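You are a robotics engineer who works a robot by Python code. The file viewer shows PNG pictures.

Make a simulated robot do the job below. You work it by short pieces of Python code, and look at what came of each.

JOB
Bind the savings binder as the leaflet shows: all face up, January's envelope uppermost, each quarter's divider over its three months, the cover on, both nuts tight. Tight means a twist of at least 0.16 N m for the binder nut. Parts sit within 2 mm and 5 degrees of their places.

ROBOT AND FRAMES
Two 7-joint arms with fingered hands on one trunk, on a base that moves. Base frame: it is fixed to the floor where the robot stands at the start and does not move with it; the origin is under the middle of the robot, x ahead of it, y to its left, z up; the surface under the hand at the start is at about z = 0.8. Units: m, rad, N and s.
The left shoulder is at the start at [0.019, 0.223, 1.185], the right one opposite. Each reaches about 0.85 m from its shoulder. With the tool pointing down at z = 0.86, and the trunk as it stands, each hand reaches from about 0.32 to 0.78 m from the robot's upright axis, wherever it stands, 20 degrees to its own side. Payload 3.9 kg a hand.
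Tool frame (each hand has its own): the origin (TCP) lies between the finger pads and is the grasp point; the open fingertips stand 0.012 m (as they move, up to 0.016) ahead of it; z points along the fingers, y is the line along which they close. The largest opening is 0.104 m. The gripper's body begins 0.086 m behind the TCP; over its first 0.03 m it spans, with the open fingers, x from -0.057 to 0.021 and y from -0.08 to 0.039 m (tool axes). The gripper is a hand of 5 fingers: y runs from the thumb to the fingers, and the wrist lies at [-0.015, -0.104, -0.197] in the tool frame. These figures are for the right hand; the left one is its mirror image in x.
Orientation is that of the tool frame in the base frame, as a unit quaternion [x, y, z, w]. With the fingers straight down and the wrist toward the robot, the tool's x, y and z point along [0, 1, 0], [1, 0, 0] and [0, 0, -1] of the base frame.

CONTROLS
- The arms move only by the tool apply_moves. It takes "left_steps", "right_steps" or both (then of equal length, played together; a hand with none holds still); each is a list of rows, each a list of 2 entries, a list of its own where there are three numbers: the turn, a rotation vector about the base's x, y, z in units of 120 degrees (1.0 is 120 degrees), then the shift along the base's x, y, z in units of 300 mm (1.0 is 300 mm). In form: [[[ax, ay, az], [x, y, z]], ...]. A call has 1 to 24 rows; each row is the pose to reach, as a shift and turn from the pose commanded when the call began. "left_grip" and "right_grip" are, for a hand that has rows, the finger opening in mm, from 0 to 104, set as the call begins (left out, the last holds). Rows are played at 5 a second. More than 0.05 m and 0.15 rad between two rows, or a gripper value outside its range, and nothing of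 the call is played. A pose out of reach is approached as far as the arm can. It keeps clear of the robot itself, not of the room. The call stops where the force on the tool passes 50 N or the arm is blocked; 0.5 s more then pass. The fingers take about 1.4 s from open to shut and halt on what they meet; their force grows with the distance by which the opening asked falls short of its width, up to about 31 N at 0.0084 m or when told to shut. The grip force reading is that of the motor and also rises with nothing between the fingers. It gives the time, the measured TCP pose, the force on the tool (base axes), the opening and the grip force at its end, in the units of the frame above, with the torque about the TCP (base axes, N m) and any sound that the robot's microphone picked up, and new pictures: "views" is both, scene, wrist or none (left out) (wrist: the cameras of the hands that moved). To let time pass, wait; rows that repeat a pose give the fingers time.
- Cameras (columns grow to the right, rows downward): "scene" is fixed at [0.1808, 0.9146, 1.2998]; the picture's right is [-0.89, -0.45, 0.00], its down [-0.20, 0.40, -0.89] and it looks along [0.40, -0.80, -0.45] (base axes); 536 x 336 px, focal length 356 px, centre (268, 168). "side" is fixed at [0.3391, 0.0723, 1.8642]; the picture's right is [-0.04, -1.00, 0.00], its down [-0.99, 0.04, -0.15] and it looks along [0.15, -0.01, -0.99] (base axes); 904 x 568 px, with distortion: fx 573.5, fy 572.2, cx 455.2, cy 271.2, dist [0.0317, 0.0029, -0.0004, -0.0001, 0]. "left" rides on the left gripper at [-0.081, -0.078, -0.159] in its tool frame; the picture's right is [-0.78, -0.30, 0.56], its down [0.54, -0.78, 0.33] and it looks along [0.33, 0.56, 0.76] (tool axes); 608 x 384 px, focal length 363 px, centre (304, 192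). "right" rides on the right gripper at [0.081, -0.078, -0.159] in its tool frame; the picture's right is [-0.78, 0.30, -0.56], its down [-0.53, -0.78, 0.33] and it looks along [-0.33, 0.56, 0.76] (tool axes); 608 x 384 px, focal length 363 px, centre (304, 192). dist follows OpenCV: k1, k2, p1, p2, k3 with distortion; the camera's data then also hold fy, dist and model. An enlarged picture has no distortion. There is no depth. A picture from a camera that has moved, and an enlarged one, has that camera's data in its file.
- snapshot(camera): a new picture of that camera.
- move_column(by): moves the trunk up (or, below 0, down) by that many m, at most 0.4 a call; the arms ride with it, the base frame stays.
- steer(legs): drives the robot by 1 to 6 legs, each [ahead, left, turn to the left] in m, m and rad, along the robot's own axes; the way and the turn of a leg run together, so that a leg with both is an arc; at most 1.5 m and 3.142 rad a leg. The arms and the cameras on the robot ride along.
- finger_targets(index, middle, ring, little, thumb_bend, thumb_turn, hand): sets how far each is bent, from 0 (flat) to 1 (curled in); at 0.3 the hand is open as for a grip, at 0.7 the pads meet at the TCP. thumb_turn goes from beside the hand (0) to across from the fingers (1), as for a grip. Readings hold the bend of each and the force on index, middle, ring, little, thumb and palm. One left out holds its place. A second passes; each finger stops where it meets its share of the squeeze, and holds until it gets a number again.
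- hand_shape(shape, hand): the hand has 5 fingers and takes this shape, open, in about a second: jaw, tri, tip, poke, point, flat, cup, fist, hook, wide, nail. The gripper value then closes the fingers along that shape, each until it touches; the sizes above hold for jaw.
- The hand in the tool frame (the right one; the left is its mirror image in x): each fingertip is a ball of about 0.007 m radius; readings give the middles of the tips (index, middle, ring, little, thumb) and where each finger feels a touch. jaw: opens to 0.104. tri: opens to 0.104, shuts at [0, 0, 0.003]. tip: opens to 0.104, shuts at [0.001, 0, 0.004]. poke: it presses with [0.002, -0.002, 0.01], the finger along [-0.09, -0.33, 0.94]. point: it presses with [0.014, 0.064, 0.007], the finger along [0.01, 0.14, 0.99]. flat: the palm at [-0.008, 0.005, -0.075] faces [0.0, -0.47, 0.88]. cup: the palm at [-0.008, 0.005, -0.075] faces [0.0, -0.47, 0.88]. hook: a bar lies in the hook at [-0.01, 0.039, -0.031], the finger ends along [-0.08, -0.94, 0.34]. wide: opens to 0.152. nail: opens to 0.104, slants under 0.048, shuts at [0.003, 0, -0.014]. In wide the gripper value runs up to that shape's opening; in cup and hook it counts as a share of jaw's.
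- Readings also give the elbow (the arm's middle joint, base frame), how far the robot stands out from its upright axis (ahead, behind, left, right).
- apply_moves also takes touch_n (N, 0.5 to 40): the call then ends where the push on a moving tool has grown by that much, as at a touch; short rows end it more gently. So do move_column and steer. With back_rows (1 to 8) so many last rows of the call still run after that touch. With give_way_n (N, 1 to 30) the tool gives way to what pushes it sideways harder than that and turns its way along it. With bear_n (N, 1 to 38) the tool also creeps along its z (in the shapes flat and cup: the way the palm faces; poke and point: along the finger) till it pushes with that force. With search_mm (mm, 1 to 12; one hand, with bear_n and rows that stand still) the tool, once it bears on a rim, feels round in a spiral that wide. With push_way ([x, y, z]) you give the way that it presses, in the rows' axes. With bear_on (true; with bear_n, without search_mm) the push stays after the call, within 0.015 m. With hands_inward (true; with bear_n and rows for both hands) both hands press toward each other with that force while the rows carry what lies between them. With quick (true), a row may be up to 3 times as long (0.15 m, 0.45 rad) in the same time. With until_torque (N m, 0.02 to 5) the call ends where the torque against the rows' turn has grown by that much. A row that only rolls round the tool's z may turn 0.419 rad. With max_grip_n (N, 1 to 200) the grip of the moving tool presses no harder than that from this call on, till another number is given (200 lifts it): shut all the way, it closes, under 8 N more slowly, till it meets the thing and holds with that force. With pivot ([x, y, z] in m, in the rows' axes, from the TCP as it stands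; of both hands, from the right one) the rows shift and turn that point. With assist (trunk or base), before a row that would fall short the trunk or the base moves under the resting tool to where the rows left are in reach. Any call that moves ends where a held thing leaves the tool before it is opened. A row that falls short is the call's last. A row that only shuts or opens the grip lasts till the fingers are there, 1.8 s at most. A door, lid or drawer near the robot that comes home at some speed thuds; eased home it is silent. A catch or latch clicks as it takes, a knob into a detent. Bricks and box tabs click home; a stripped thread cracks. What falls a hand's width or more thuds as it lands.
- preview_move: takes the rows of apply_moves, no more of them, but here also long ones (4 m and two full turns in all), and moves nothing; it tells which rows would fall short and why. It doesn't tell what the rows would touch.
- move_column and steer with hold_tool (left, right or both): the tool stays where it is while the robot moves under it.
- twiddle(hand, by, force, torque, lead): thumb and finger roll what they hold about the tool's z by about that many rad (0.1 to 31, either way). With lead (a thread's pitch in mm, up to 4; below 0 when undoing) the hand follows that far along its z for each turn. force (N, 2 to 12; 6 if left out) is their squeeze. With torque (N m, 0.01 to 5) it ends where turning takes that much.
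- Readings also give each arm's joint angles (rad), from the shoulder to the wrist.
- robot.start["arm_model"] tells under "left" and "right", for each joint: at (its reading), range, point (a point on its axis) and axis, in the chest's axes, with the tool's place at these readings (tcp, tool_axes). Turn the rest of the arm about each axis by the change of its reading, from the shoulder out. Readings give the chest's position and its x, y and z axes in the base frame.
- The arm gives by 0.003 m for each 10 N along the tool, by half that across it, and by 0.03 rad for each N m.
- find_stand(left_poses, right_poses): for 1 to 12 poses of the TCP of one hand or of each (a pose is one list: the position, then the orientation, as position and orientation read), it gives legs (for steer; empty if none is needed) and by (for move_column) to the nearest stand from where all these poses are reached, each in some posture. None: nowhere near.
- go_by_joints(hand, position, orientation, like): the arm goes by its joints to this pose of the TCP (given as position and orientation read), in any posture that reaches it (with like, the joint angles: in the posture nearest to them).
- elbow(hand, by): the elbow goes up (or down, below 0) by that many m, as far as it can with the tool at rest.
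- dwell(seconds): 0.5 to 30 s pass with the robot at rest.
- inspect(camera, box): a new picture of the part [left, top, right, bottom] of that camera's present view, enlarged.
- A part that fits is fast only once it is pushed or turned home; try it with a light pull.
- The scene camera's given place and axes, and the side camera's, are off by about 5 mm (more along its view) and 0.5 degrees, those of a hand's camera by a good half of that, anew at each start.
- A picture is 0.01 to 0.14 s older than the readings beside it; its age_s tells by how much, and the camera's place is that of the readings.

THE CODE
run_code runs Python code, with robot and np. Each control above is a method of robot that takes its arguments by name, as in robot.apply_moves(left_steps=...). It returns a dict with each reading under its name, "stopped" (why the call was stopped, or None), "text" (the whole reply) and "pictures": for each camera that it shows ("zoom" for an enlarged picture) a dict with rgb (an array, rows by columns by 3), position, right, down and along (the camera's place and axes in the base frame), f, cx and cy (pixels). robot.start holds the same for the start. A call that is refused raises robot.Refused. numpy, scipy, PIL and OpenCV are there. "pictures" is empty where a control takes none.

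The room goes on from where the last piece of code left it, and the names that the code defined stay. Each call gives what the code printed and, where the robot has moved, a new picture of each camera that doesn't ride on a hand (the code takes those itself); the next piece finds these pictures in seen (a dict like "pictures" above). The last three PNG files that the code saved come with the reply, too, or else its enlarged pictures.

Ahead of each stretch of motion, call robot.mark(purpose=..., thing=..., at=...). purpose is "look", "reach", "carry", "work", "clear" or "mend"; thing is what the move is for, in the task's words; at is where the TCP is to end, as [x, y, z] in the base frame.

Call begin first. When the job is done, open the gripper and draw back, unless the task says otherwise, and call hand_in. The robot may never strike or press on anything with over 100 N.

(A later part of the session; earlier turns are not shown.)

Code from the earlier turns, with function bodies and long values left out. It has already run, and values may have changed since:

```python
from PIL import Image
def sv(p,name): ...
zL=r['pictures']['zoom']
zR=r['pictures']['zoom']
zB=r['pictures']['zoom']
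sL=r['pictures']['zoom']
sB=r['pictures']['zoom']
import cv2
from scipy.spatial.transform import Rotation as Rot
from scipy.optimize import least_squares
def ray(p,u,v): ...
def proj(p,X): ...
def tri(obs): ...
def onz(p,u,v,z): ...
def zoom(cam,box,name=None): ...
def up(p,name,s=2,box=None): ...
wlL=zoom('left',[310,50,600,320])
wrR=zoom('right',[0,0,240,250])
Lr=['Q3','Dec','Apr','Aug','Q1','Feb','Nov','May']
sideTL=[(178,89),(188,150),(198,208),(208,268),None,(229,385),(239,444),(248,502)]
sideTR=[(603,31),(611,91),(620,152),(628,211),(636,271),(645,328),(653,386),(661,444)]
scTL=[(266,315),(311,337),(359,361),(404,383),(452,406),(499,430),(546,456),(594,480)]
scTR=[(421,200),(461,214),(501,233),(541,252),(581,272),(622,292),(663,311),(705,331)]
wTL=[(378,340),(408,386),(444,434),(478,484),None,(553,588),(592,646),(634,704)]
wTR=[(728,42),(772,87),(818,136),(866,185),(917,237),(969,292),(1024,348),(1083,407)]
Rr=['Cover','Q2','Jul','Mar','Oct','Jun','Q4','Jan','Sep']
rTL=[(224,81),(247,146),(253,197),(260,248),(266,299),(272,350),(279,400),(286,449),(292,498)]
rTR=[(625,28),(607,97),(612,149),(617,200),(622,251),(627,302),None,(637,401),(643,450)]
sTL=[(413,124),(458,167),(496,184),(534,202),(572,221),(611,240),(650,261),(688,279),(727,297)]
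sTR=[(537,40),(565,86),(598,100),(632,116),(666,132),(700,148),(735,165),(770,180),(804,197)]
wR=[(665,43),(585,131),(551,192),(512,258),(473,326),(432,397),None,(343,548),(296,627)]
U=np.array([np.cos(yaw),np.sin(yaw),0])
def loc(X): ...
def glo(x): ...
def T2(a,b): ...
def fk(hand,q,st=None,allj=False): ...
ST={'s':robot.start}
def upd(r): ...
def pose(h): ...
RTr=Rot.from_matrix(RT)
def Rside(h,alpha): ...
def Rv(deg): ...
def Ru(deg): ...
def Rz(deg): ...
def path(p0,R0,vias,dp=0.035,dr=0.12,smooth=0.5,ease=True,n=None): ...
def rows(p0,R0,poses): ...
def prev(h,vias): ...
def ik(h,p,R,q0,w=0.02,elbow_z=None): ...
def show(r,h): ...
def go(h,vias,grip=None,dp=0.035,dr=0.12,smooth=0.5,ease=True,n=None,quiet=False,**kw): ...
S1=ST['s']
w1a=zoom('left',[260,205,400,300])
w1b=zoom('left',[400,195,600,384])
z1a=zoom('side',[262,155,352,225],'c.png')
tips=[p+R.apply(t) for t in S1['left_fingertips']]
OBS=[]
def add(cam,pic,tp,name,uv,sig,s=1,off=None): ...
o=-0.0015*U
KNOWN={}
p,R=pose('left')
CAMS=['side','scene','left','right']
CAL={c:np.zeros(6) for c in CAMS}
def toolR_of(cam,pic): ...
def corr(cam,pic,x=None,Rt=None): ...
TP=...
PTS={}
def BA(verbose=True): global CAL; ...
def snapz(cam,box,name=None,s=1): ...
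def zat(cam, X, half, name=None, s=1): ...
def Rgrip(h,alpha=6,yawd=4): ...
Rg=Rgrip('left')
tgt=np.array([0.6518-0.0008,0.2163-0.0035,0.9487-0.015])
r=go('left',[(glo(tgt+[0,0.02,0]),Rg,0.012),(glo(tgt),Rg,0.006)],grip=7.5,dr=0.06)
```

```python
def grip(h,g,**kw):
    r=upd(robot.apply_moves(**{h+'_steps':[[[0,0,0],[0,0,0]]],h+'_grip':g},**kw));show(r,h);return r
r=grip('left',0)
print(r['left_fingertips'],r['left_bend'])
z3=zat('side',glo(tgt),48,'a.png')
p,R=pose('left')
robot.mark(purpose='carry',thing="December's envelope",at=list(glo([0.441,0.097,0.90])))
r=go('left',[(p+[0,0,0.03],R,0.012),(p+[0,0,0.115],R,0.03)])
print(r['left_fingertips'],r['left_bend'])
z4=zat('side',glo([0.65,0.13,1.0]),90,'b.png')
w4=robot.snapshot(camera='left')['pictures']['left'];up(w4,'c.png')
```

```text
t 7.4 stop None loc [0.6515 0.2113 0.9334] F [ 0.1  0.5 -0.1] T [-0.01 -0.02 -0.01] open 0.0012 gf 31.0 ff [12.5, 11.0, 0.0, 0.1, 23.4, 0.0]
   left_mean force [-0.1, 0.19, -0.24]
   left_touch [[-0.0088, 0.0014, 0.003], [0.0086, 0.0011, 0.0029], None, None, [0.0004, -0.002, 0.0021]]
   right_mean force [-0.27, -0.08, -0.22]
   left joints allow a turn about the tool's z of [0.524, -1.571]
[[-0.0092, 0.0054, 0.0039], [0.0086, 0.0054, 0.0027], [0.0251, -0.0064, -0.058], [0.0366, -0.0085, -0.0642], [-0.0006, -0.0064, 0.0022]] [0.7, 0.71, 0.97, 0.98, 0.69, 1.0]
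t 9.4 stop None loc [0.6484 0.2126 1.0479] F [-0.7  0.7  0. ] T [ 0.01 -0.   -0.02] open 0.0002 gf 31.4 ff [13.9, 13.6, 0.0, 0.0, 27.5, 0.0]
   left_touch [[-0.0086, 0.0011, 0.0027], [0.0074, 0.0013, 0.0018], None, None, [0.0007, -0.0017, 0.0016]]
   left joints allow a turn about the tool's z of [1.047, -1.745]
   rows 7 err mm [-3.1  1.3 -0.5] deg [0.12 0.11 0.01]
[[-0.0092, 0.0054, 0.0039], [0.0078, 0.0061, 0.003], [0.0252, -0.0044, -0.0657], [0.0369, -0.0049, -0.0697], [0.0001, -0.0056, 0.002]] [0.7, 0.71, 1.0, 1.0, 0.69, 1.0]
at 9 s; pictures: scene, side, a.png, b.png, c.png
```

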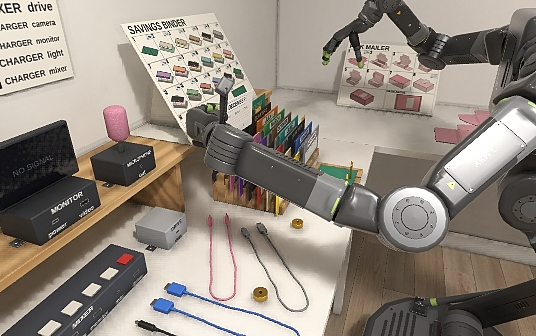

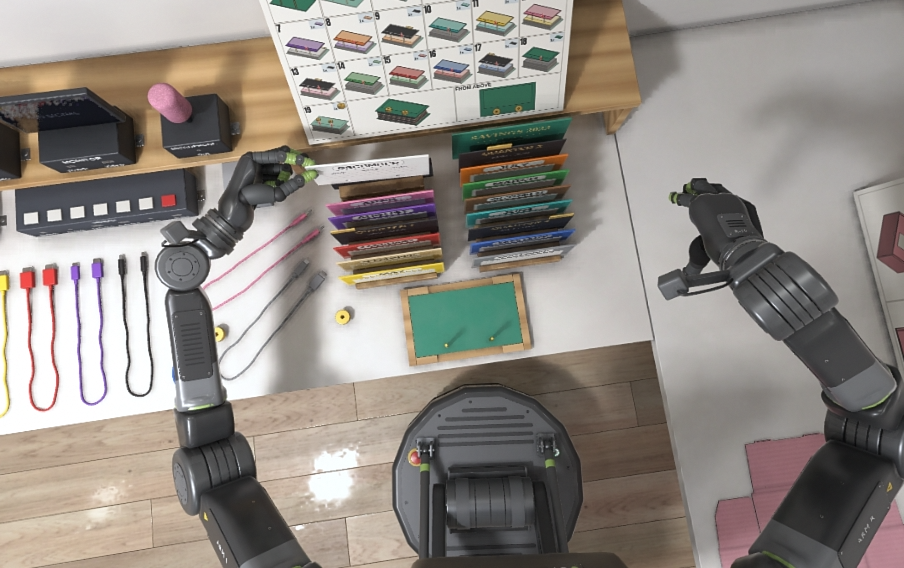

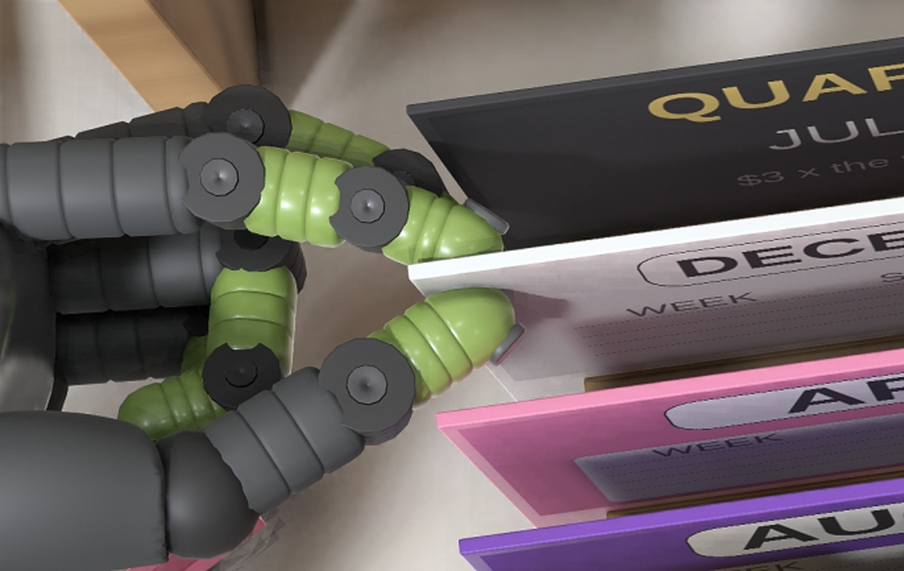

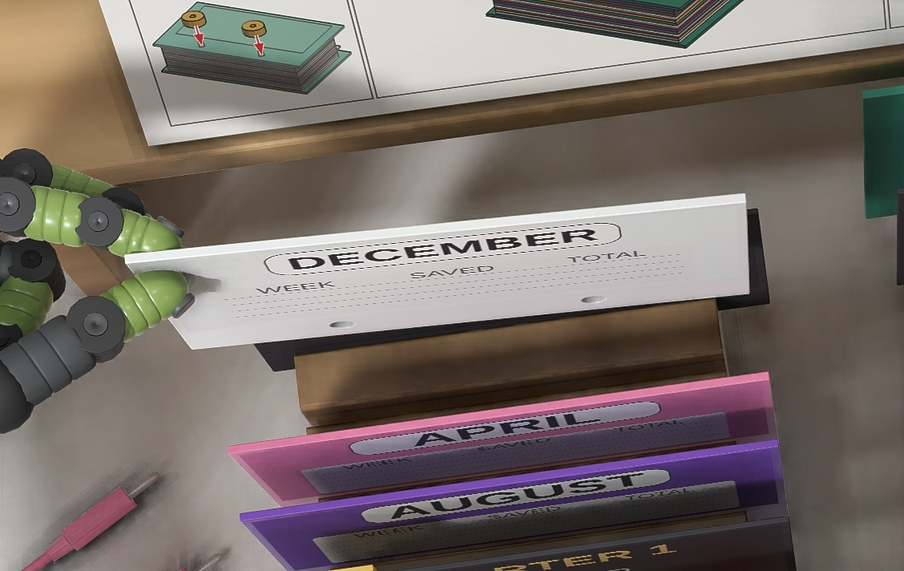

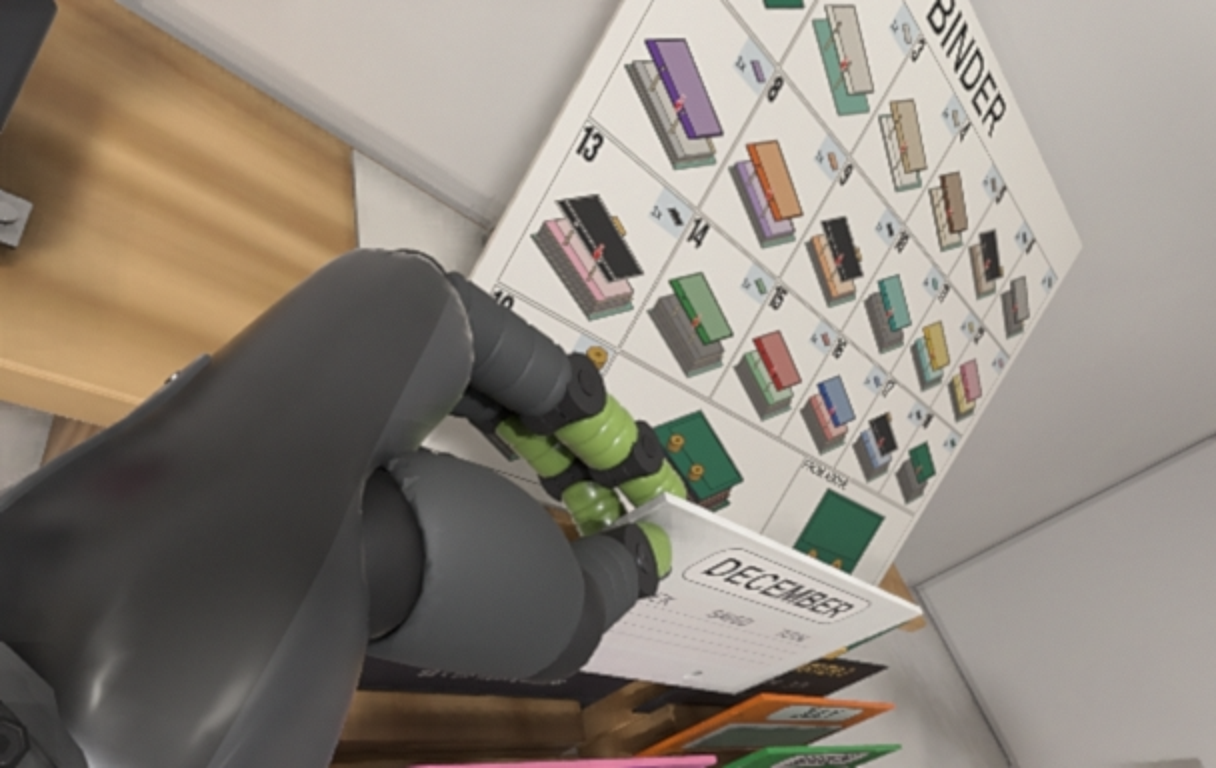

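```python
w4['toolR']=pose('left')[1];w4c=corr('left',w4)
# card frame: a toward its top edge, b toward its left, c out of the face; origin on the face between the holes
def fitman(obs,T0,Hc=0.095,hb=0.010,free=False,t=0.0028):
    def pt(n,Hc,hb):
        a={'T':Hc-hb,'B':-hb,'H':0}[n[0]];b=(0.04 if n[0]=='H' else 0.09)*(1 if n[1]=='L' else -1)
        return np.array([a,b,-t if n.endswith('b') else 0])
    def f(x):
        R=Rot.from_rotvec(x[3:6])*T0[1];p=T0[0]+x[:3];e=[]
        for pic,n,uv,s in obs:
            X=p+R.apply(pt(n,Hc+x[6]*free,hb+x[7]*free));e.append(proj(pic,X)-((np.array(uv)+.5)/s-.5))
        return np.concatenate(e+[x[6:]*10])
    s=least_squares(f,np.zeros(8),x_scale=1e-3);x=s.x
    return (T0[0]+x[:3],Rot.from_rotvec(x[3:6])*T0[1]),Hc+x[6],hb+x[7],s.fun
Rflat=RTr
Rup=Rv(-90)*Rflat
T0=(glo([0.648,0.126,0.98]),Rup)
Tc,Hc,hb,res=fitman([(z4,'TLb',(124,254),1),(z4,'TRb',(745,194),1),(z4,'BL',(192,349),1),(z4,'BR',(751,294),1),(z4,'HL',(342,324),1),(z4,'HR',(594,299),1),(w4c,'TLb',(664,493),2),(w4c,'TRb',(921,608),2),(w4c,'BR',(735,693),2),(w4c,'HR',(697,673),2)],T0,free=True)
print(loc(Tc[0]),np.degrees(loc((Tc[1]*Rup.inv()).as_rotvec())),Hc,hb,res.round(1))
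p,R=pose('left')
print('tcp in card',Tc[1].inv().apply(p-Tc[0]))
```

```text
[0.6482 0.1284 0.9791] [ 1.5465 -2.5349 -1.4808] 0.09518319120089108 0.012282992790245376 [ 0.   1.   0.7  0.5  0.1  0.4 -0.4  0.2  0.4 -0.2 -0.1 -0.1 -0.4 -2.1 -0.2 -0.9  0.4 -0.4 -0.3 -0.4  0.   0. ]
tcp in card [ 0.0665  0.0861 -0.001 ]
at 9 s; pictures: none, as the robot has not moved
```

```python
CARD={}
for i,n in enumerate(Lr[::-1]): CARD[n]=dict(h='left',u=0.5075+0.02405*i,vL=0.2162,vR=0.0362,top=0.8996+0.00815*i)
for i,n in enumerate(Rr[::-1]): CARD[n]=dict(h='right',u=0.5088+0.02405*i,vL=-0.0139,vR=-0.1941,top=0.8996+0.00815*i)
CARD['Cover'].update(vL=-0.0059,vR=-0.2015,top=0.9827)
INRACK=set(CARD)-{'Dec'}
STACK={'z':0.809,'n':0}
def boxes(skip=()):
    B={}
    for n in INRACK:
        if n in skip:continue
        c=CARD[n];B[n]=([c['u']-.0015,c['vR'],c['top']-0.095],[c['u']+.0015,c['vL'],c['top']+(0.009 if n[0]=='Q' else 0)])
    for nm,vc,k in(('rackL',0.1262,8),('rackR',-0.104,9)):
        for i in range(k):
            if nm in skip:continue
            B[nm+str(i)]=([0.5075+0.024*i-0.014,vc-0.075,0.8],[0.5075+0.024*i+0.014,vc+0.075,0.8046+0.008*i+0.032])
    B['shelf']=([0.722,-0.325,0.945],[0.9,1,0.964])
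    for k in range(10): B['leaf%d'%k]=([0.722+0.02*k*0.55,-0.2,0.964+0.02*k],[0.95,0.225,0.984+0.02*k])
    B['mic']=([0.729,0.33,0.96],[0.82,0.44,1.02]);B['drive']=([0.68,0.333,0.8],[0.76,0.412,0.85])
    B['brL']=([0.728,0.268,0.8],[0.9,0.286,0.95]);B['brR']=([0.728,-0.325,0.8],[0.9,-0.305,0.95])
    B['table']=([0.335,-1,0.7],[1,1,0.8]);B['frame']=([0.343,-0.102,0.8],[0.485,0.122,0.81])
    B['stack']=([0.359,-0.08,0.8],[0.454,0.1,STACK['z']])
    B['postL']=([0.368,0.047,0.8],[0.374,0.053,0.863]);B['postR']=([0.368,-0.033,0.8],[0.374,-0.027,0.863])
    B['nut1']=([0.437,0.217,0.8],[0.463,0.243,0.813]);B['nut2']=([0.438,0.447,0.8],[0.464,0.473,0.813])
    return {k:v for k,v in B.items() if k not in skip}
def handpts(h,op=0.0):
    o=op/2
    S=[(-.009,.006+o,.004,.007),(-.009,.018+o*.8,-.009,.0075),(-.009,.029+o*.5,-.036,.0085),(-.009,.031,-.06,.008),(-.009,.032,-.08,.009),
       (.009,.006+o,.004,.007),(.009,.02+o*.8,-.007,.0075),(.009,.033+o*.5,-.033,.0085),(.009,.032,-.08,.009),
       (.026,.022,-.036,.009),(.026,-.003,-.038,.008),(.026,.03,-.08,.009),(.042,.016,-.048,.009),(.042,-.005,-.048,.008),(.046,.025,-.088,.011),
       (0,-.007-o,.003,.0075),(0,-.015-o*.8,-.018,.009),(0,-.028-o*.5,-.05,.012),(0,-.03,-.09,.016),
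       (-.008,.0,-.11,.014),(.044,.0,-.11,.014),(-.005,-.06,-.125,.02),(.04,-.06,-.125,.02),(.015,-.065,-.145,.042),(.015,-.104,-.197,.055),(-.088,-.085,-.168,.028)]
    S=np.array(S)
    if h=='right':S[:,0]*=-1
    return S
def cardpts(W=0.18,H=0.095,hb=0.012):
    return np.array([(a,b,-0.0015,0.0015) for a in np.linspace(-hb,H-hb,9) for b in np.linspace(-W/2,W/2,13)])
def clearance(h,poses,G=None,skip=(),op=0,dims=(),top=5):
    B=boxes(skip);out={}
    p0,R0=poses[0];dense=[]
    for (p1,R1),(p2,R2) in zip(poses[:-1],poses[1:]):
        for a in (0.25,0.5,0.75,1): dense.append((p1*(1-a)+p2*a,Rot.from_rotvec((R2*R1.inv()).as_rotvec()*a)*R1))
    if len(poses)==1:dense=poses
    S=handpts(h,op);C=cardpts(*dims)
    for k,(p,R) in enumerate(dense):
        sets=[('hand',loc(p+R.apply(S[:,:3])),S[:,3])]
        if G is not None: sets.append(('card',loc(p+R.apply(G[0]+G[1].apply(C[:,:3]))),C[:,3]))
        for nm,X,rad in sets:
            for b,(lo,hi) in B.items():
                d=np.maximum(np.array(lo)-X,X-np.array(hi));dd=np.where(d.max(1)>0,np.linalg.norm(np.maximum(d,0),axis=1),d.max(1))-rad
                j=dd.argmin();key=(nm,b.rstrip('0123456789') if b[:4] in('rack','leaf') else b)
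                if key not in out or dd[j]<out[key][0]:out[key]=(dd[j],k/4,j)
    return [(k[0],k[1],round(v[0]*1e3,1),'row',v[1],'pt',int(v[2])) for k,v in sorted(out.items(),key=lambda kv:kv[1][0])[:top]]
def inhand(h,Tc):
    p,R=pose(h);return (R.inv().apply(Tc[0]-p),R.inv()*Tc[1])
def handfor(Tc,G):
    R=Tc[1]*G[1].inv();return Tc[0]-R.apply(G[0]),R
G=inhand('left',Tc);print(G[0],np.degrees(G[1].as_rotvec()))
POST=np.array([0.3712,0.0100,0.863])
def cardT(dz,beta,du=0,dv=0): return (glo(POST+[du,dv,dz]),Rv(-beta)*Rflat)
def carry_vias(h,G,dz=0.022,beta=12):
    p,R=pose(h);pe,Re=handfor(cardT(dz,beta),G);l=loc(p);le=loc(pe)
    rv=(Re*R.inv()).as_rotvec()
    v1=(glo([l[0]*0.45+le[0]*0.55,l[1]*0.55+le[1]*0.45,max(l[2]-0.02,1.0)]),Rot.from_rotvec(rv*0.6)*R)
    v2=(glo([le[0],le[1],le[2]+0.06]),Rot.from_rotvec(rv*0.97)*R)
    return [v1,v2,(pe,Re,0.025)]
vi=carry_vias('left',G)
ps=path(*pose('left'),vi,smooth=0.8);print(len(ps),clearance('left',[pose('left')]+ps,G,top=8))
print(clearance('left',[handfor(cardT(-0.012,12),G)],None,op=0.01))
print(prev('left',vi))
```

```text
[ 0.0596 -0.0063  0.0908] [   1.6074  129.3381 -117.218 ]
15 [('card', 'postL', np.float64(18.4), 'row', 14.75, 'pt', 9), ('card', 'postR', np.float64(18.4), 'row', 14.75, 'pt', 3), ('card', 'Apr', np.float64(21.3), 'row', 1.25, 'pt', 1), ('card', 'Q3', np.float64(23.9), 'row', 0.0, 'pt', 12), ('card', 'Q1', np.float64(27.3), 'row', 3.0, 'pt', 1), ('card', 'Aug', np.float64(28.3), 'row', 2.0, 'pt', 1), ('hand', 'May', np.float64(40.8), 'row', 13.25, 'pt', 4), ('card', 'Q4', np.float64(43.3), 'row', 4.25, 'pt', 0)]
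[('hand', 'frame', np.float64(15.5), 'row', 0.0, 'pt', 7), ('hand', 'table', np.float64(22.7), 'row', 0.0, 'pt', 7), ('hand', 'stack', np.float64(23.8), 'row', 0.0, 'pt', 6), ('hand', 'rackL', np.float64(29.7), 'row', 0.0, 'pt', 4), ('hand', 'nut1', np.float64(37.3), 'row', 0.0, 'pt', 8)]
every row is in reach
left fingertips at the last pose, as now bent (base frame): [[0.435, 0.136, 0.894], [0.419, 0.137, 0.89], [0.398, 0.204, 0.905], [0.385, 0.208, 0.904], [0.425, 0.137, 0.903]]
at 9 s; pictures: scene, side
```

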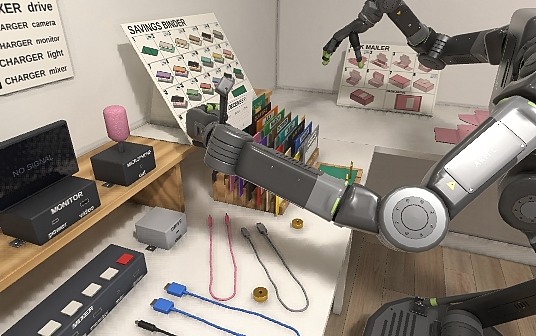

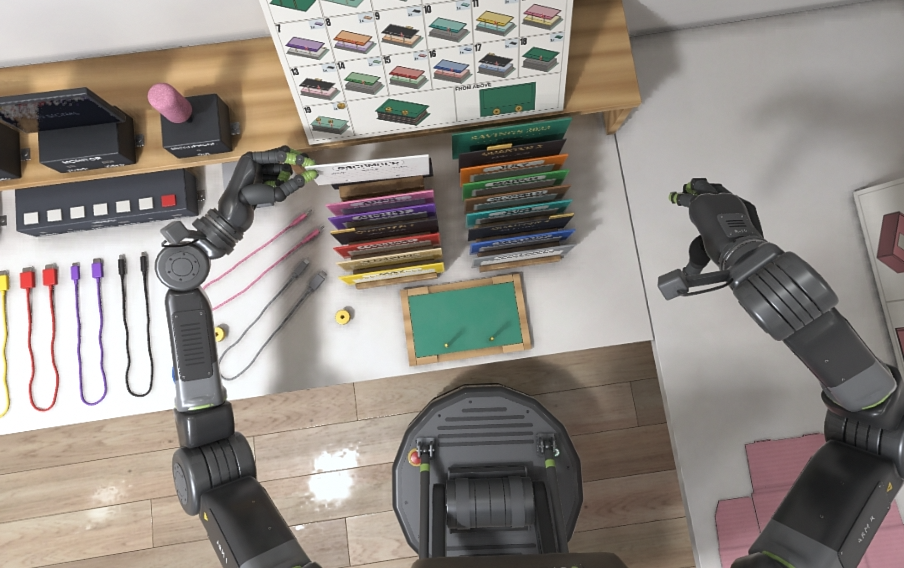

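```python
r=go('left',vi,smooth=0.8)
print(r['left_fingertips'],r['left_elbow'],r['left_joint angles'])
z5=zat('side',glo([0.405,0.01,0.885]),72,'a.png')
w5=snapz('left',[290,230,530,384],'b.png',2)
s5=zat('scene',glo([0.39,0.01,0.87]),45,'c.png',2)
```

```text
t 12.8 stop None loc [0.4362 0.0941 0.8988] F [ 0.  -0.6  0.3] T [-0.01  0.   -0.04] open 0.0002 gf 31.1 ff [15.2, 12.5, 0.0, 0.1, 27.5, 0.1]
   left_touch [[-0.0097, 0.0, 0.0034], [0.0086, 0.0019, 0.0034], None, None, [0.0004, -0.0016, 0.0014]]
   left joints allow a turn about the tool's z of [4.189, -1.92]
   rows 15 err mm [-0.2 -2.   1. ] deg [-0.03 -0.04 -0.1 ]
[[-0.0093, 0.0041, 0.004], [0.0094, 0.0062, 0.0028], [0.0252, -0.0044, -0.0657], [0.0369, -0.0049, -0.0697], [0.0001, -0.0056, 0.002]] [0.13, 0.4853, 1.0212] [0.552, 0.965, -0.723, 1.843, 1.682, -1.052, 1.99]
at 13 s; pictures: scene, side, a.png, b.png, c.png
```

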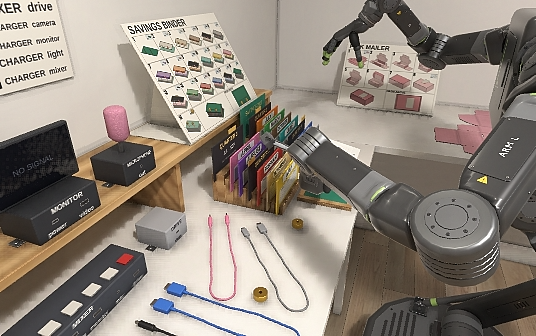

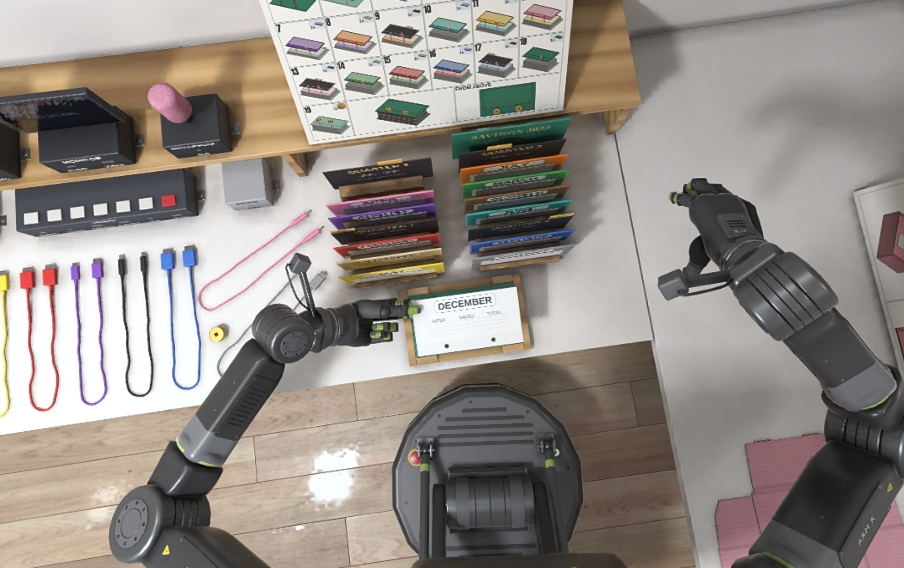

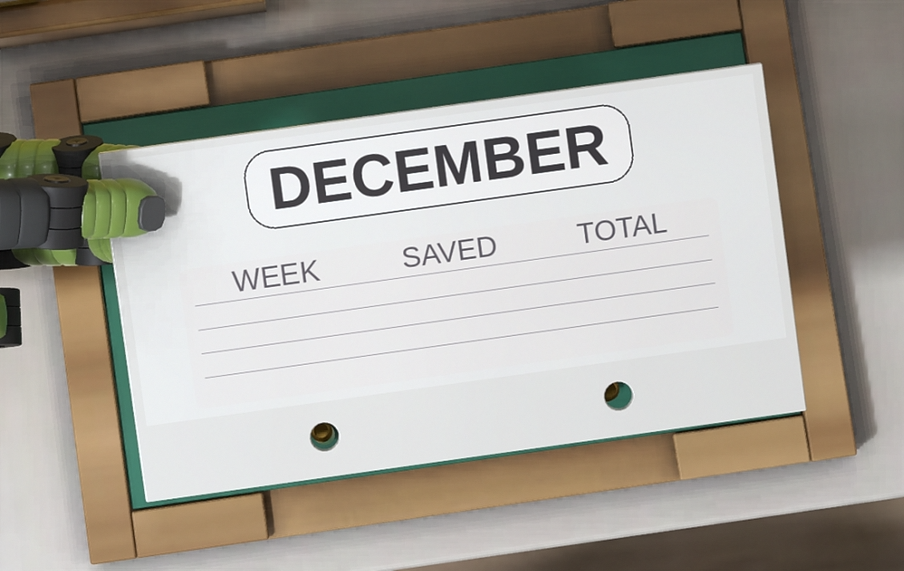

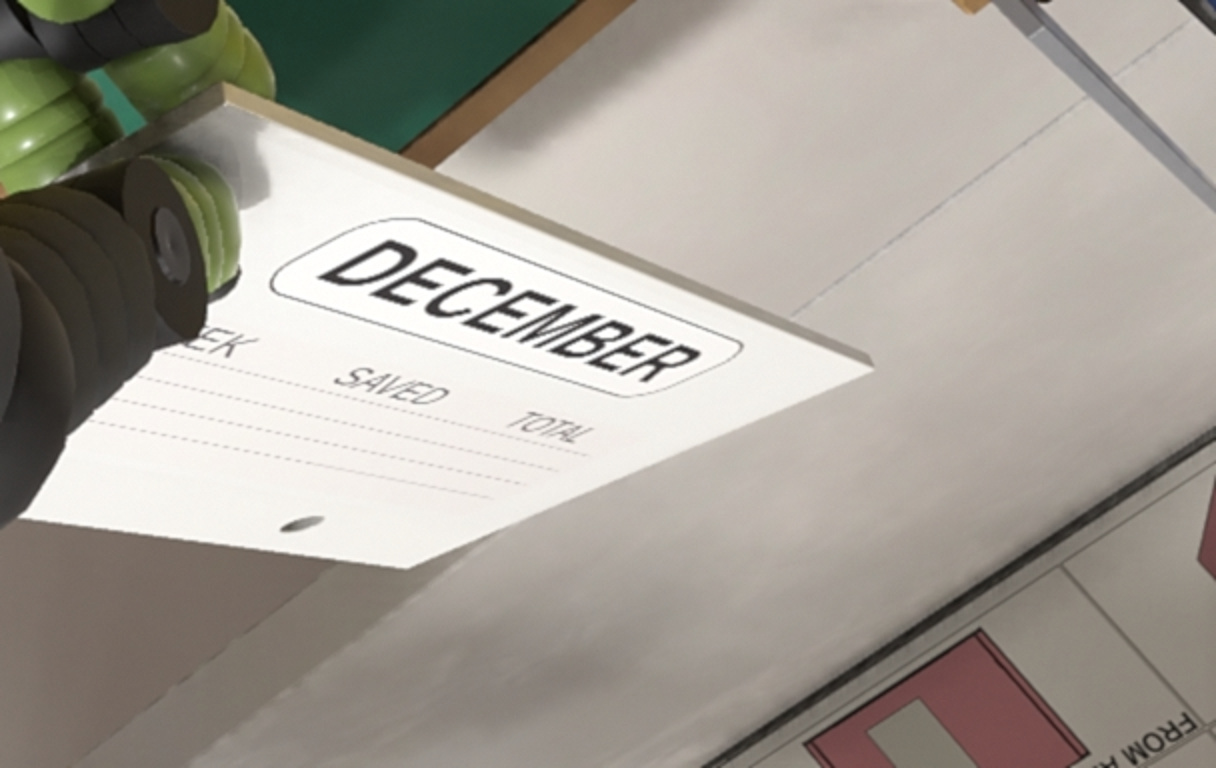

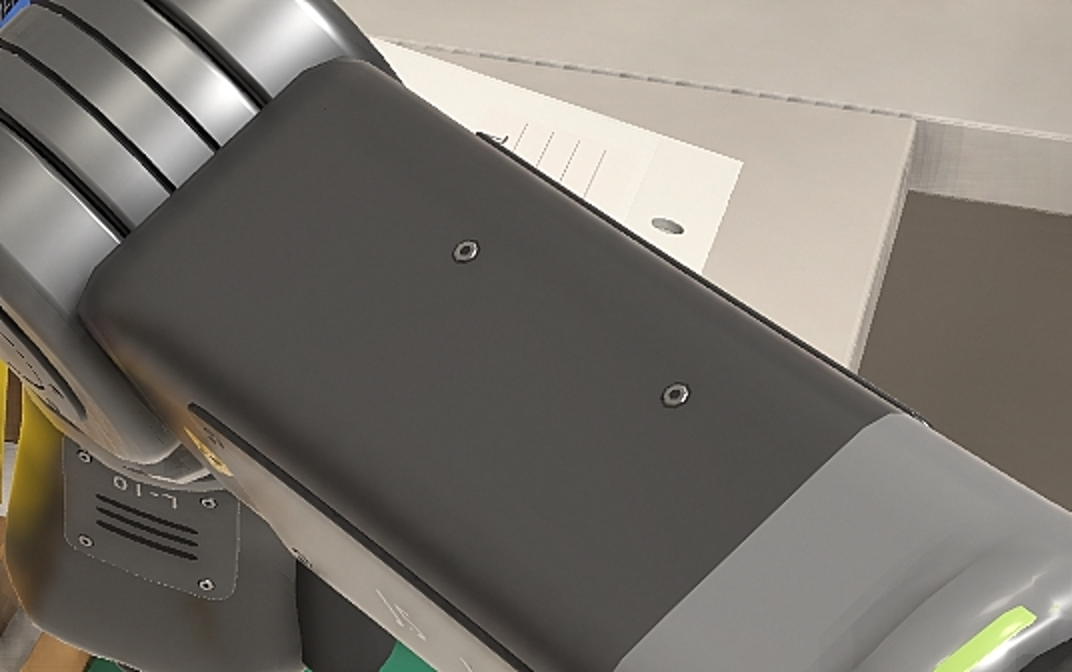

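```python
from scipy.ndimage import map_coordinates, gaussian_filter
Tm,Hc,hb,res=fitman([(z5,'TL',(99,153),1),(z5,'TR',(762,64),1),(z5,'BL',(146,502),1),(z5,'BR',(805,411),1),(z5,'HL',(324,436),1),(z5,'HR',(618,395),1),(w5,'TL',(225,103),2),(w5,'TR',(874,367),2),(w5,'BR',(408,569),2),(w5,'HR',(302,523),2),(s5,'BR',(743,162),2),(s5,'HR',(667,226),2)],cardT(0.022,12),free=True)
def rep(T):
    hl=loc(T[0]+T[1].apply([0,0.04,0]));hr=loc(T[0]+T[1].apply([0,-0.04,0]))
    e=(RTr.inv()*T[1]).as_euler('ZYX',degrees=True)
    return 'mid-post mm %s  holeL %s holeR %s yaw %.2f beta %.2f roll %.2f'%(((loc(T[0])-POST)*1e3).round(1),((hl-POST-[0,0.04,0])*1e3).round(1),((hr-POST+[0,0.04,0])*1e3).round(1),e[0],-e[1],e[2])
print(rep(Tm),Hc,hb,res.round(1))
TH=0.003
def prep(pic):
    im=np.asarray(pic['rgb']).astype(float)
    return [gaussian_filter(np.sqrt(im[...,k]+8)*16,0.9) for k in range(3)]
def samp(ch,xy):
    return np.stack([map_coordinates(c,[xy[...,1],xy[...,0]],order=1,mode='nearest') for c in ch],-1)
def occl(pic,X,h):
    p,R=pose(h);S=handpts(h);C=p+R.apply(S[:,:3]);o=pic['position']
    d=X-o;L=np.linalg.norm(d,axis=1);d=d/L[:,None]
    t=(C-o)@d.T;dist=np.sqrt(np.maximum(((C-o)**2).sum(1)[:,None]-t**2,0))
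    m=(dist<S[:,3:4]*1.25+0.003)&(t>0.03)&(t<L[None]+0.012)
    m[-1]=False
    return m.any(0)
def fitcard(h,pics,T0,dims=(0.18,0.095,0.012),ranges=(7,3,1.5,1),draw=None,th=None):
    W,H,hb=dims;th=th or TH
    cor=[np.array(c) for c in [(H-hb,W/2,0),(H-hb,-W/2,0),(-hb,-W/2,0),(-hb,W/2,0)]];nor=[np.array(c,float) for c in[(1,0,0),(0,-1,0),(-1,0,0),(0,1,0)]]
    chs=[prep(p) for p in pics];T=T0
    for rg in ranges:
        M=[]
        for pi,(pic,ch) in enumerate(zip(pics,chs)):
            Hh,Ww=ch[0].shape
            for e in range(4):
                A,B=cor[e],cor[(e+1)%4];ns=6 if e%2==0 else 4
                for s in range(ns):
                    f=np.linspace((s+.12)/ns,(s+.88)/ns,16)[:,None];P=A*(1-f)+B*f
                    X=T[0]+T[1].apply(P);Xb=T[0]+T[1].apply(P+[0,0,-th]);xy=proj(pic,X);xb=proj(pic,Xb)
                    ok=~occl(pic,X,h)&(xy[:,0]>4)&(xy[:,0]<Ww-5)&(xy[:,1]>4)&(xy[:,1]<Hh-5)
                    if ok.sum()<10:continue
                    t=xy[-1]-xy[0];t/=np.linalg.norm(t);n=np.array([-t[1],t[0]])
                    if n@(proj(pic,X[8]+T[1].apply(nor[e])*0.002)-xy[8])<0:n=-n
                    sc=pic['f']/np.linalg.norm(X[8]-pic['position'])*1e-3
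                    band=max(((xb-xy)@n).mean(),0)
                    Rr_=rg*sc+1.5;offs=np.arange(-Rr_-1,Rr_+band+1.3,0.25)
                    I=samp(ch,xy[ok][:,None]+offs[None,:,None]*n)
                    g=np.linalg.norm(np.median(I[:,4:]-I[:,:-4],axis=0),axis=-1);og=offs[2:-2]
                    cand=np.arange(-Rr_,Rr_,0.25);g=np.sqrt(g+1)
                    if band<2.5: scv=np.interp(cand+band*0.6,og,g)
                    else: scv=0.4*np.interp(cand,og,g)+0.6*np.interp(cand+band,og,g)
                    scv=scv*(1-0.25*(cand/Rr_)**2);j=scv.argmax()
                    if scv[j]<2.0:continue
                    Pm=P[ok].mean(0);M.append((pi,Pm,n,proj(pic,T[0]+T[1].apply(Pm))@n+cand[j],1.0))
            if pi==0:
                for b in(0.04,-0.04):
                    an=np.linspace(0,2*np.pi,40,endpoint=False);c0=np.array([0,b,0]);ci=np.stack([np.cos(an),np.sin(an),0*an],1)
                    xi=proj(pic,T[0]+T[1].apply(c0+ci*0.0036));xo=proj(pic,T[0]+T[1].apply(c0+ci*0.0044));xo2=proj(pic,T[0]+T[1].apply(c0+ci*0.0056))
                    sc=pic['f']/np.linalg.norm(T[0]-pic['position'])*1e-3
                    st=0.25 if rg<2 else 0.7;gr=np.arange(-rg*sc,rg*sc,st);D=np.stack(np.meshgrid(gr,gr),-1).reshape(-1,1,2)
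                    Io=samp(ch,xo+D);Ii=samp(ch,xi+D);ref=np.median(samp(ch,xo2+D),axis=1,keepdims=True)
                    scv=np.sqrt(np.linalg.norm(Ii-ref,axis=-1)+2).mean(1)-np.sqrt(np.linalg.norm(Io-ref,axis=-1)+2).mean(1)
                    j=scv.argmax();c=proj(pic,T[0]+T[1].apply(c0))+D[j,0]
                    if scv[j]>0.6:
                        M.append((pi,c0,np.array([1.,0]),c[0],2.0));M.append((pi,c0,np.array([0,1.]),c[1],2.0))
        pis=np.array([m[0] for m in M]);PP=np.array([m[1] for m in M]);NN=np.array([m[2] for m in M]);DD=np.array([m[3] for m in M]);WW=np.array([m[4] for m in M])
        def f(x):
            X=T[0]+x[:3]+(Rot.from_rotvec(x[3:])*T[1]).apply(PP);e=np.zeros(len(M))
            for pi,pic in enumerate(pics):
                k=pis==pi
                if k.any():e[k]=((proj(pic,X[k])*NN[k]).sum(1)-DD[k])*WW[k]
            return np.concatenate([e,x[:3]/0.02,x[3:]/0.2])
        s=least_squares(f,np.zeros(6),loss='soft_l1',f_scale=1.0,x_scale=[1e-3]*3+[1e-2]*3)
        s=least_squares(f,s.x,loss='cauchy',f_scale=1.0,x_scale=[1e-3]*3+[1e-2]*3)
        T=(T[0]+s.x[:3],Rot.from_rotvec(s.x[3:])*T[1])
    e=np.abs(s.fun[:len(M)]/WW)
    info='n '+str([int((pis==i).sum()) for i in range(len(pics))])+' holes %d'%((WW>1).sum()//2)+' med '+str([round(float(np.median(e[pis==i])),2) for i in range(len(pics)) if (pis==i).any()])+' >2px %d'%(e>2).sum()
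    if draw:
        ims=[]
        for pic in pics:
            im=np.ascontiguousarray(np.asarray(pic['rgb']).astype(np.uint8))
            for c in cor:
                xy=proj(pic,T[0]+T[1].apply(c));cv2.drawMarker(im,tuple(int(round(a)) for a in xy),(255,0,255),cv2.MARKER_TILTED_CROSS,9,1)
            for b in(0.04,-0.04):
                an=np.linspace(0,2*np.pi,8,endpoint=False)
                for xy in proj(pic,T[0]+T[1].apply(np.stack([0.004*np.cos(an),b+0.004*np.sin(an),0*an],1))): cv2.circle(im,tuple(int(round(a)) for a in xy),1,(255,0,255),-1)
            ims.append(cv2.resize(im,(608,384),interpolation=cv2.INTER_AREA))
        Image.fromarray(np.concatenate(ims,1)).save(draw)
    return T,info
p,R=pose('left');Tpred=(p+R.apply(G[0]),R*G[1]);print('pred',rep(Tpred))
Ta,info=fitcard('left',[z5,w5],Tpred,draw='a.png');print(rep(Ta),info)
Tb,info=fitcard('left',[z5],Tpred);print(rep(Tb),info)
```

```text
mid-post mm [-2.5 -0.7 22.8]  holeL [-2.6 -0.7 23.1] holeR [-2.4 -0.7 22.4] yaw 0.02 beta 12.33 roll 0.50 0.09461412029108557 0.011086308593535389 [-1.9  4.9 -1.   2.1 -0.1  1.8  0.1 -0.3  0.2  1.6 -0.6  1.3  5.4 -2.6 -0.7  1.  -0.3 -2.8  1.5 -2.5 -0.8 -3.2 -0.7 -3.5 -0.   0. ]
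pred mid-post mm [-0.4 -1.9 23. ]  holeL [-0.3 -1.9 23. ] holeR [-0.4 -1.9 23. ] yaw -0.09 beta 12.04 roll -0.03
mid-post mm [-1.3 -0.8 25.2]  holeL [-1.3 -0.8 26.2] holeR [-1.3 -0.8 24.2] yaw -0.26 beta 12.01 roll 1.47 n [23, 13] holes 2 med [0.16, 0.42] >2px 2
mid-post mm [-1.3 -0.9 25.1]  holeL [-1.3 -0.9 25.9] holeR [-1.3 -0.8 24.3] yaw -0.17 beta 10.81 roll 1.14 n [22] holes 2 med [0.12] >2px 2
at 13 s; pictures: a.png
```

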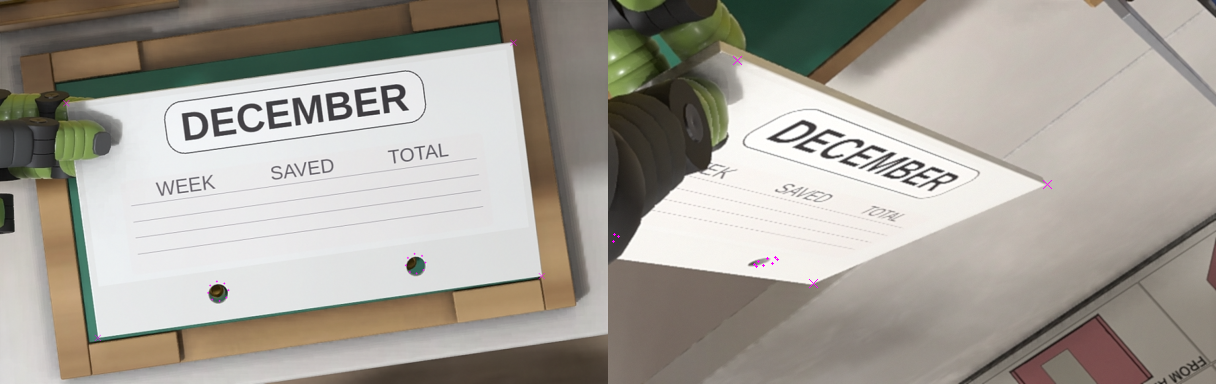

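```python
DIM=(0.18,0.095,0.011)
def look(h,G,dims=None,draw='a.png',ranges=(6,3,1.5,1),wrist=True):
    dims=dims or DIM
    p,R=pose(h);Tp=(p+R.apply(G[0]),R*G[1])
    zs=zat('side',Tp[0]+Tp[1].apply([dims[1]/2-dims[2],0,0]),74)
    pics=[zs]
    if wrist: pics.append(snapz(h,[270,220,530,384] if h=='left' else [78,220,338,384]))
    T,info=fitcard(h,pics,Tp,dims=dims,draw=draw,ranges=ranges)
    print(rep(T),info)
    return T,pics
Ta,info=fitcard('left',[z5,w5],Tpred,dims=DIM);print(rep(Ta),info)
G=inhand('left',Ta)
r=go('left',[handfor(cardT(0.008,12),G)+(0.007,)])
T,pics=look('left',G)
zh=zat('side',glo(POST),40,'b.png')
print([proj(zh,glo(POST+[0,s*0.0402,0])) for s in(1,-1)])
```

```text
mid-post mm [-2.3 -0.7 25. ]  holeL [-2.3 -0.8 26. ] holeR [-2.2 -0.7 24. ] yaw -0.28 beta 12.04 roll 1.47 n [23, 13] holes 2 med [0.17, 0.33] >2px 0
t 14.0 stop None loc [0.437  0.0953 0.8786] F [ 0.2 -0.  -0.9] T [0.03 0.01 0.01] open 0.0002 gf 30.8 ff [15.2, 12.5, 0.1, 0.0, 27.6, 0.0]
   left_touch [[-0.0097, 0.0, 0.0032], [0.0096, 0.0022, 0.0029], None, None, [0.0003, -0.0022, 0.0023]]
   left joints allow a turn about the tool's z of [4.014, -2.094]
   rows 4 err mm [-1.6  0.3 -1. ] deg [ 0.07  0.08 -0.08]
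mid-post mm [0.5 0.1 6.3]  holeL [0.4 0.1 6.3] holeR [0.6 0.1 6.3] yaw 0.15 beta 11.64 roll -0.03 n [21, 13] holes 2 med [0.12, 0.59] >2px 1
[array([193.851 , 320.3078]), array([712.0234, 248.4245])]
at 14 s; pictures: scene, side, a.png, b.png
```

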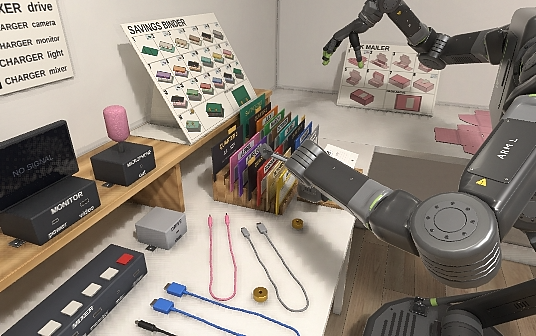

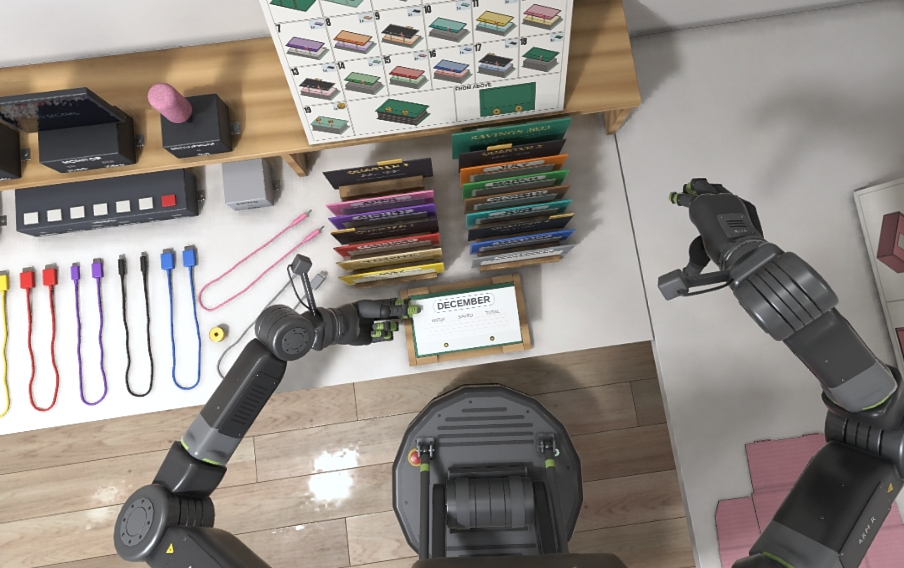

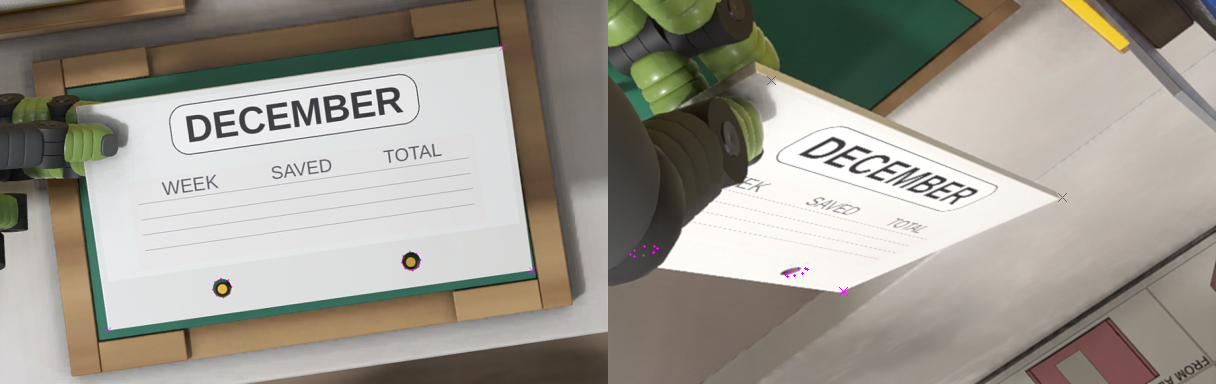

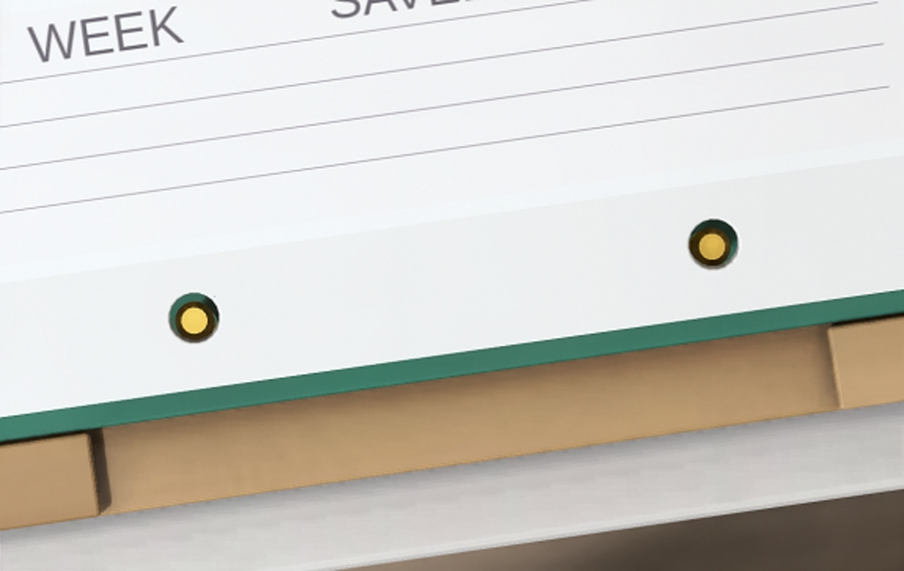

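```python
POST=np.array([0.3714,0.0100,0.863]);Rflat=Rz(0.2)*RTr
def cardT(dz,beta,du=0,dv=0): return (glo(POST+[du-0.0015*np.sin(np.radians(beta)),dv,dz]),Rv(-beta)*Rflat)
G=inhand('left',T)
vi=[handfor(cardT(-0.004,11),G)+(0.005,),handfor(cardT(-0.017,10),G)+(0.008,)]
print(loc(vi[-1][0]),clearance('left',[vi[-1][:2]],None,op=0.016))
r=go('left',vi,touch_n=6)
T,pics=look('left',G)
```

```text
[0.4366 0.0953 0.8534] [('hand', 'frame', np.float64(4.3), 'row', 0.0, 'pt', 7), ('hand', 'table', np.float64(10.0), 'row', 0.0, 'pt', 7), ('hand', 'stack', np.float64(10.9), 'row', 0.0, 'pt', 6), ('hand', 'rackL', np.float64(29.6), 'row', 0.0, 'pt', 4), ('hand', 'nut1', np.float64(32.7), 'row', 0.0, 'pt', 8)]
t 15.5 stop None loc [0.4387 0.0968 0.8534] F [ 0.1 -0.2 -1.3] T [ 0.01  0.02 -0.02] open 0.0002 gf 30.8 ff [15.0, 12.4, 0.0, 0.1, 27.5, 0.1]
   left_touch [[-0.0086, 0.0004, 0.0034], [0.0099, 0.0019, 0.0028], None, None, [0.0001, -0.0017, 0.0029]]
   left joints allow a turn about the tool's z of [3.316, -1.92]
   rows 5 err mm [2.1 1.5 0. ] deg [-0.11 -0.09  0.08]
mid-post mm [  0.5   0.7 -17.8]  holeL [  0.4   0.7 -18.8] holeR [  0.6   0.7 -16.7] yaw 0.43 beta 10.25 roll -1.50 n [21, 13] holes 2 med [0.13, 0.25] >2px 0
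at 16 s; pictures: scene, side, a.png
```

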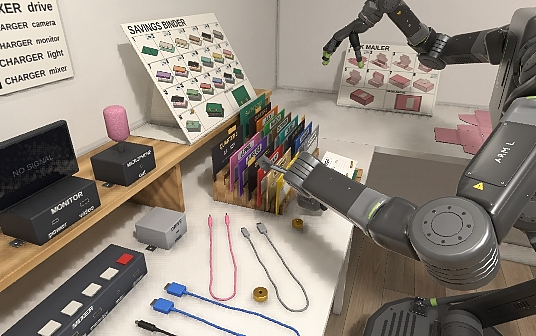

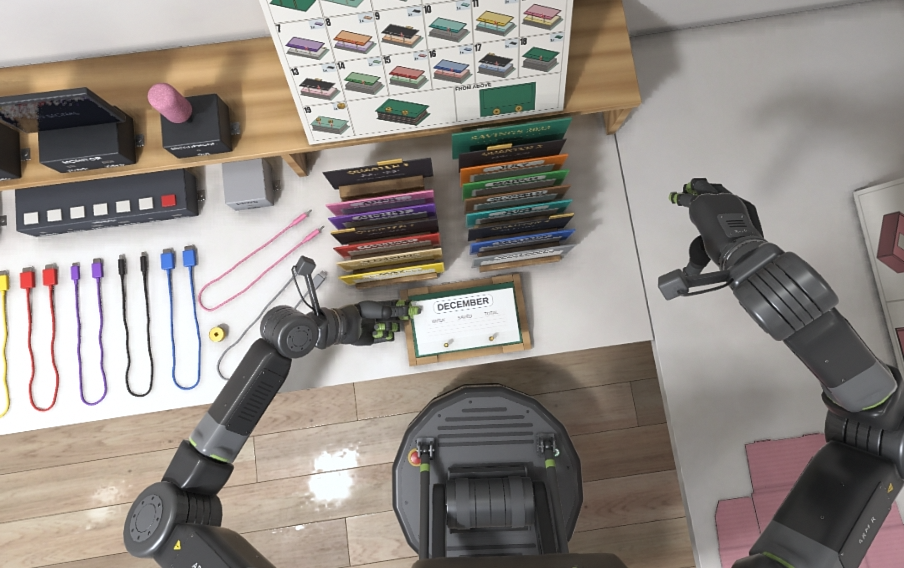

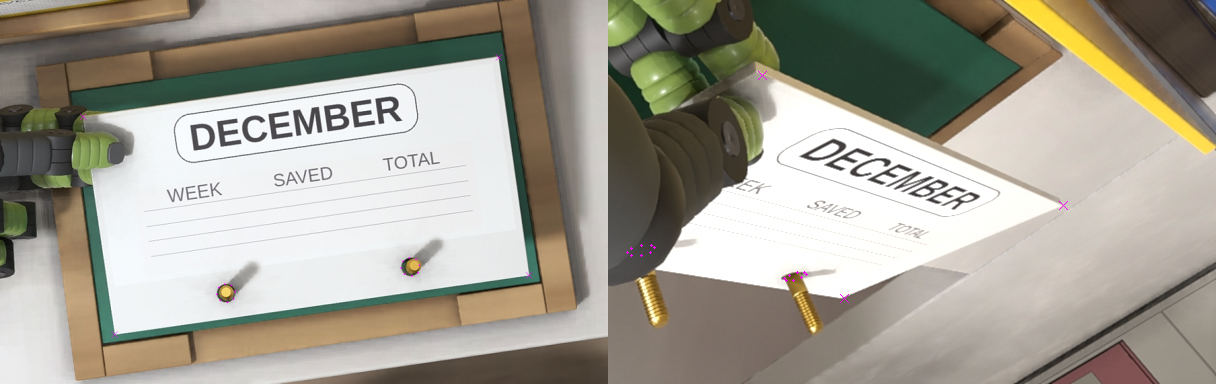

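```python
w6=zoom('left',[270,305,390,384]);TP[('left',2)]=pose('left')[1];up(w6,'b.png')
p,R=pose('left')
robot.mark(purpose='clear',thing="December's envelope",at=list(p+glo([0,0.035,0.003])))
p0,R0=p,R
ps=[(p+glo([0,0.001,0]),R),(p+glo([0,0.008,0]),R),(p+glo([0,0.022,0.001]),R),(p+glo([0,0.035,0.003]),R)]
r=upd(robot.apply_moves(left_steps=rows(p0,R0,ps),left_grip=14));show(r,'left');print([l for l in r['text'].split('\n') if 'sound' in l or 'hear' in l])
z6=zat('side',glo([0.405,0.01,0.82]),72,'a.png')
w7=snapz('left',[200,130,540,384],'c.png',1)
```

```text
t 16.8 stop None loc [0.4401 0.1318 0.8551] F [-1.3  0.1  0. ] T [-0.02  0.01  0.01] open 0.0133 gf 0.1 ff [0.0, 0.1, 0.0, 0.0, 0.1, 0.0]
   left joints allow a turn about the tool's z of [3.142, -1.745]
[]
at 17 s; pictures: scene, side, b.png, a.png, c.png
```

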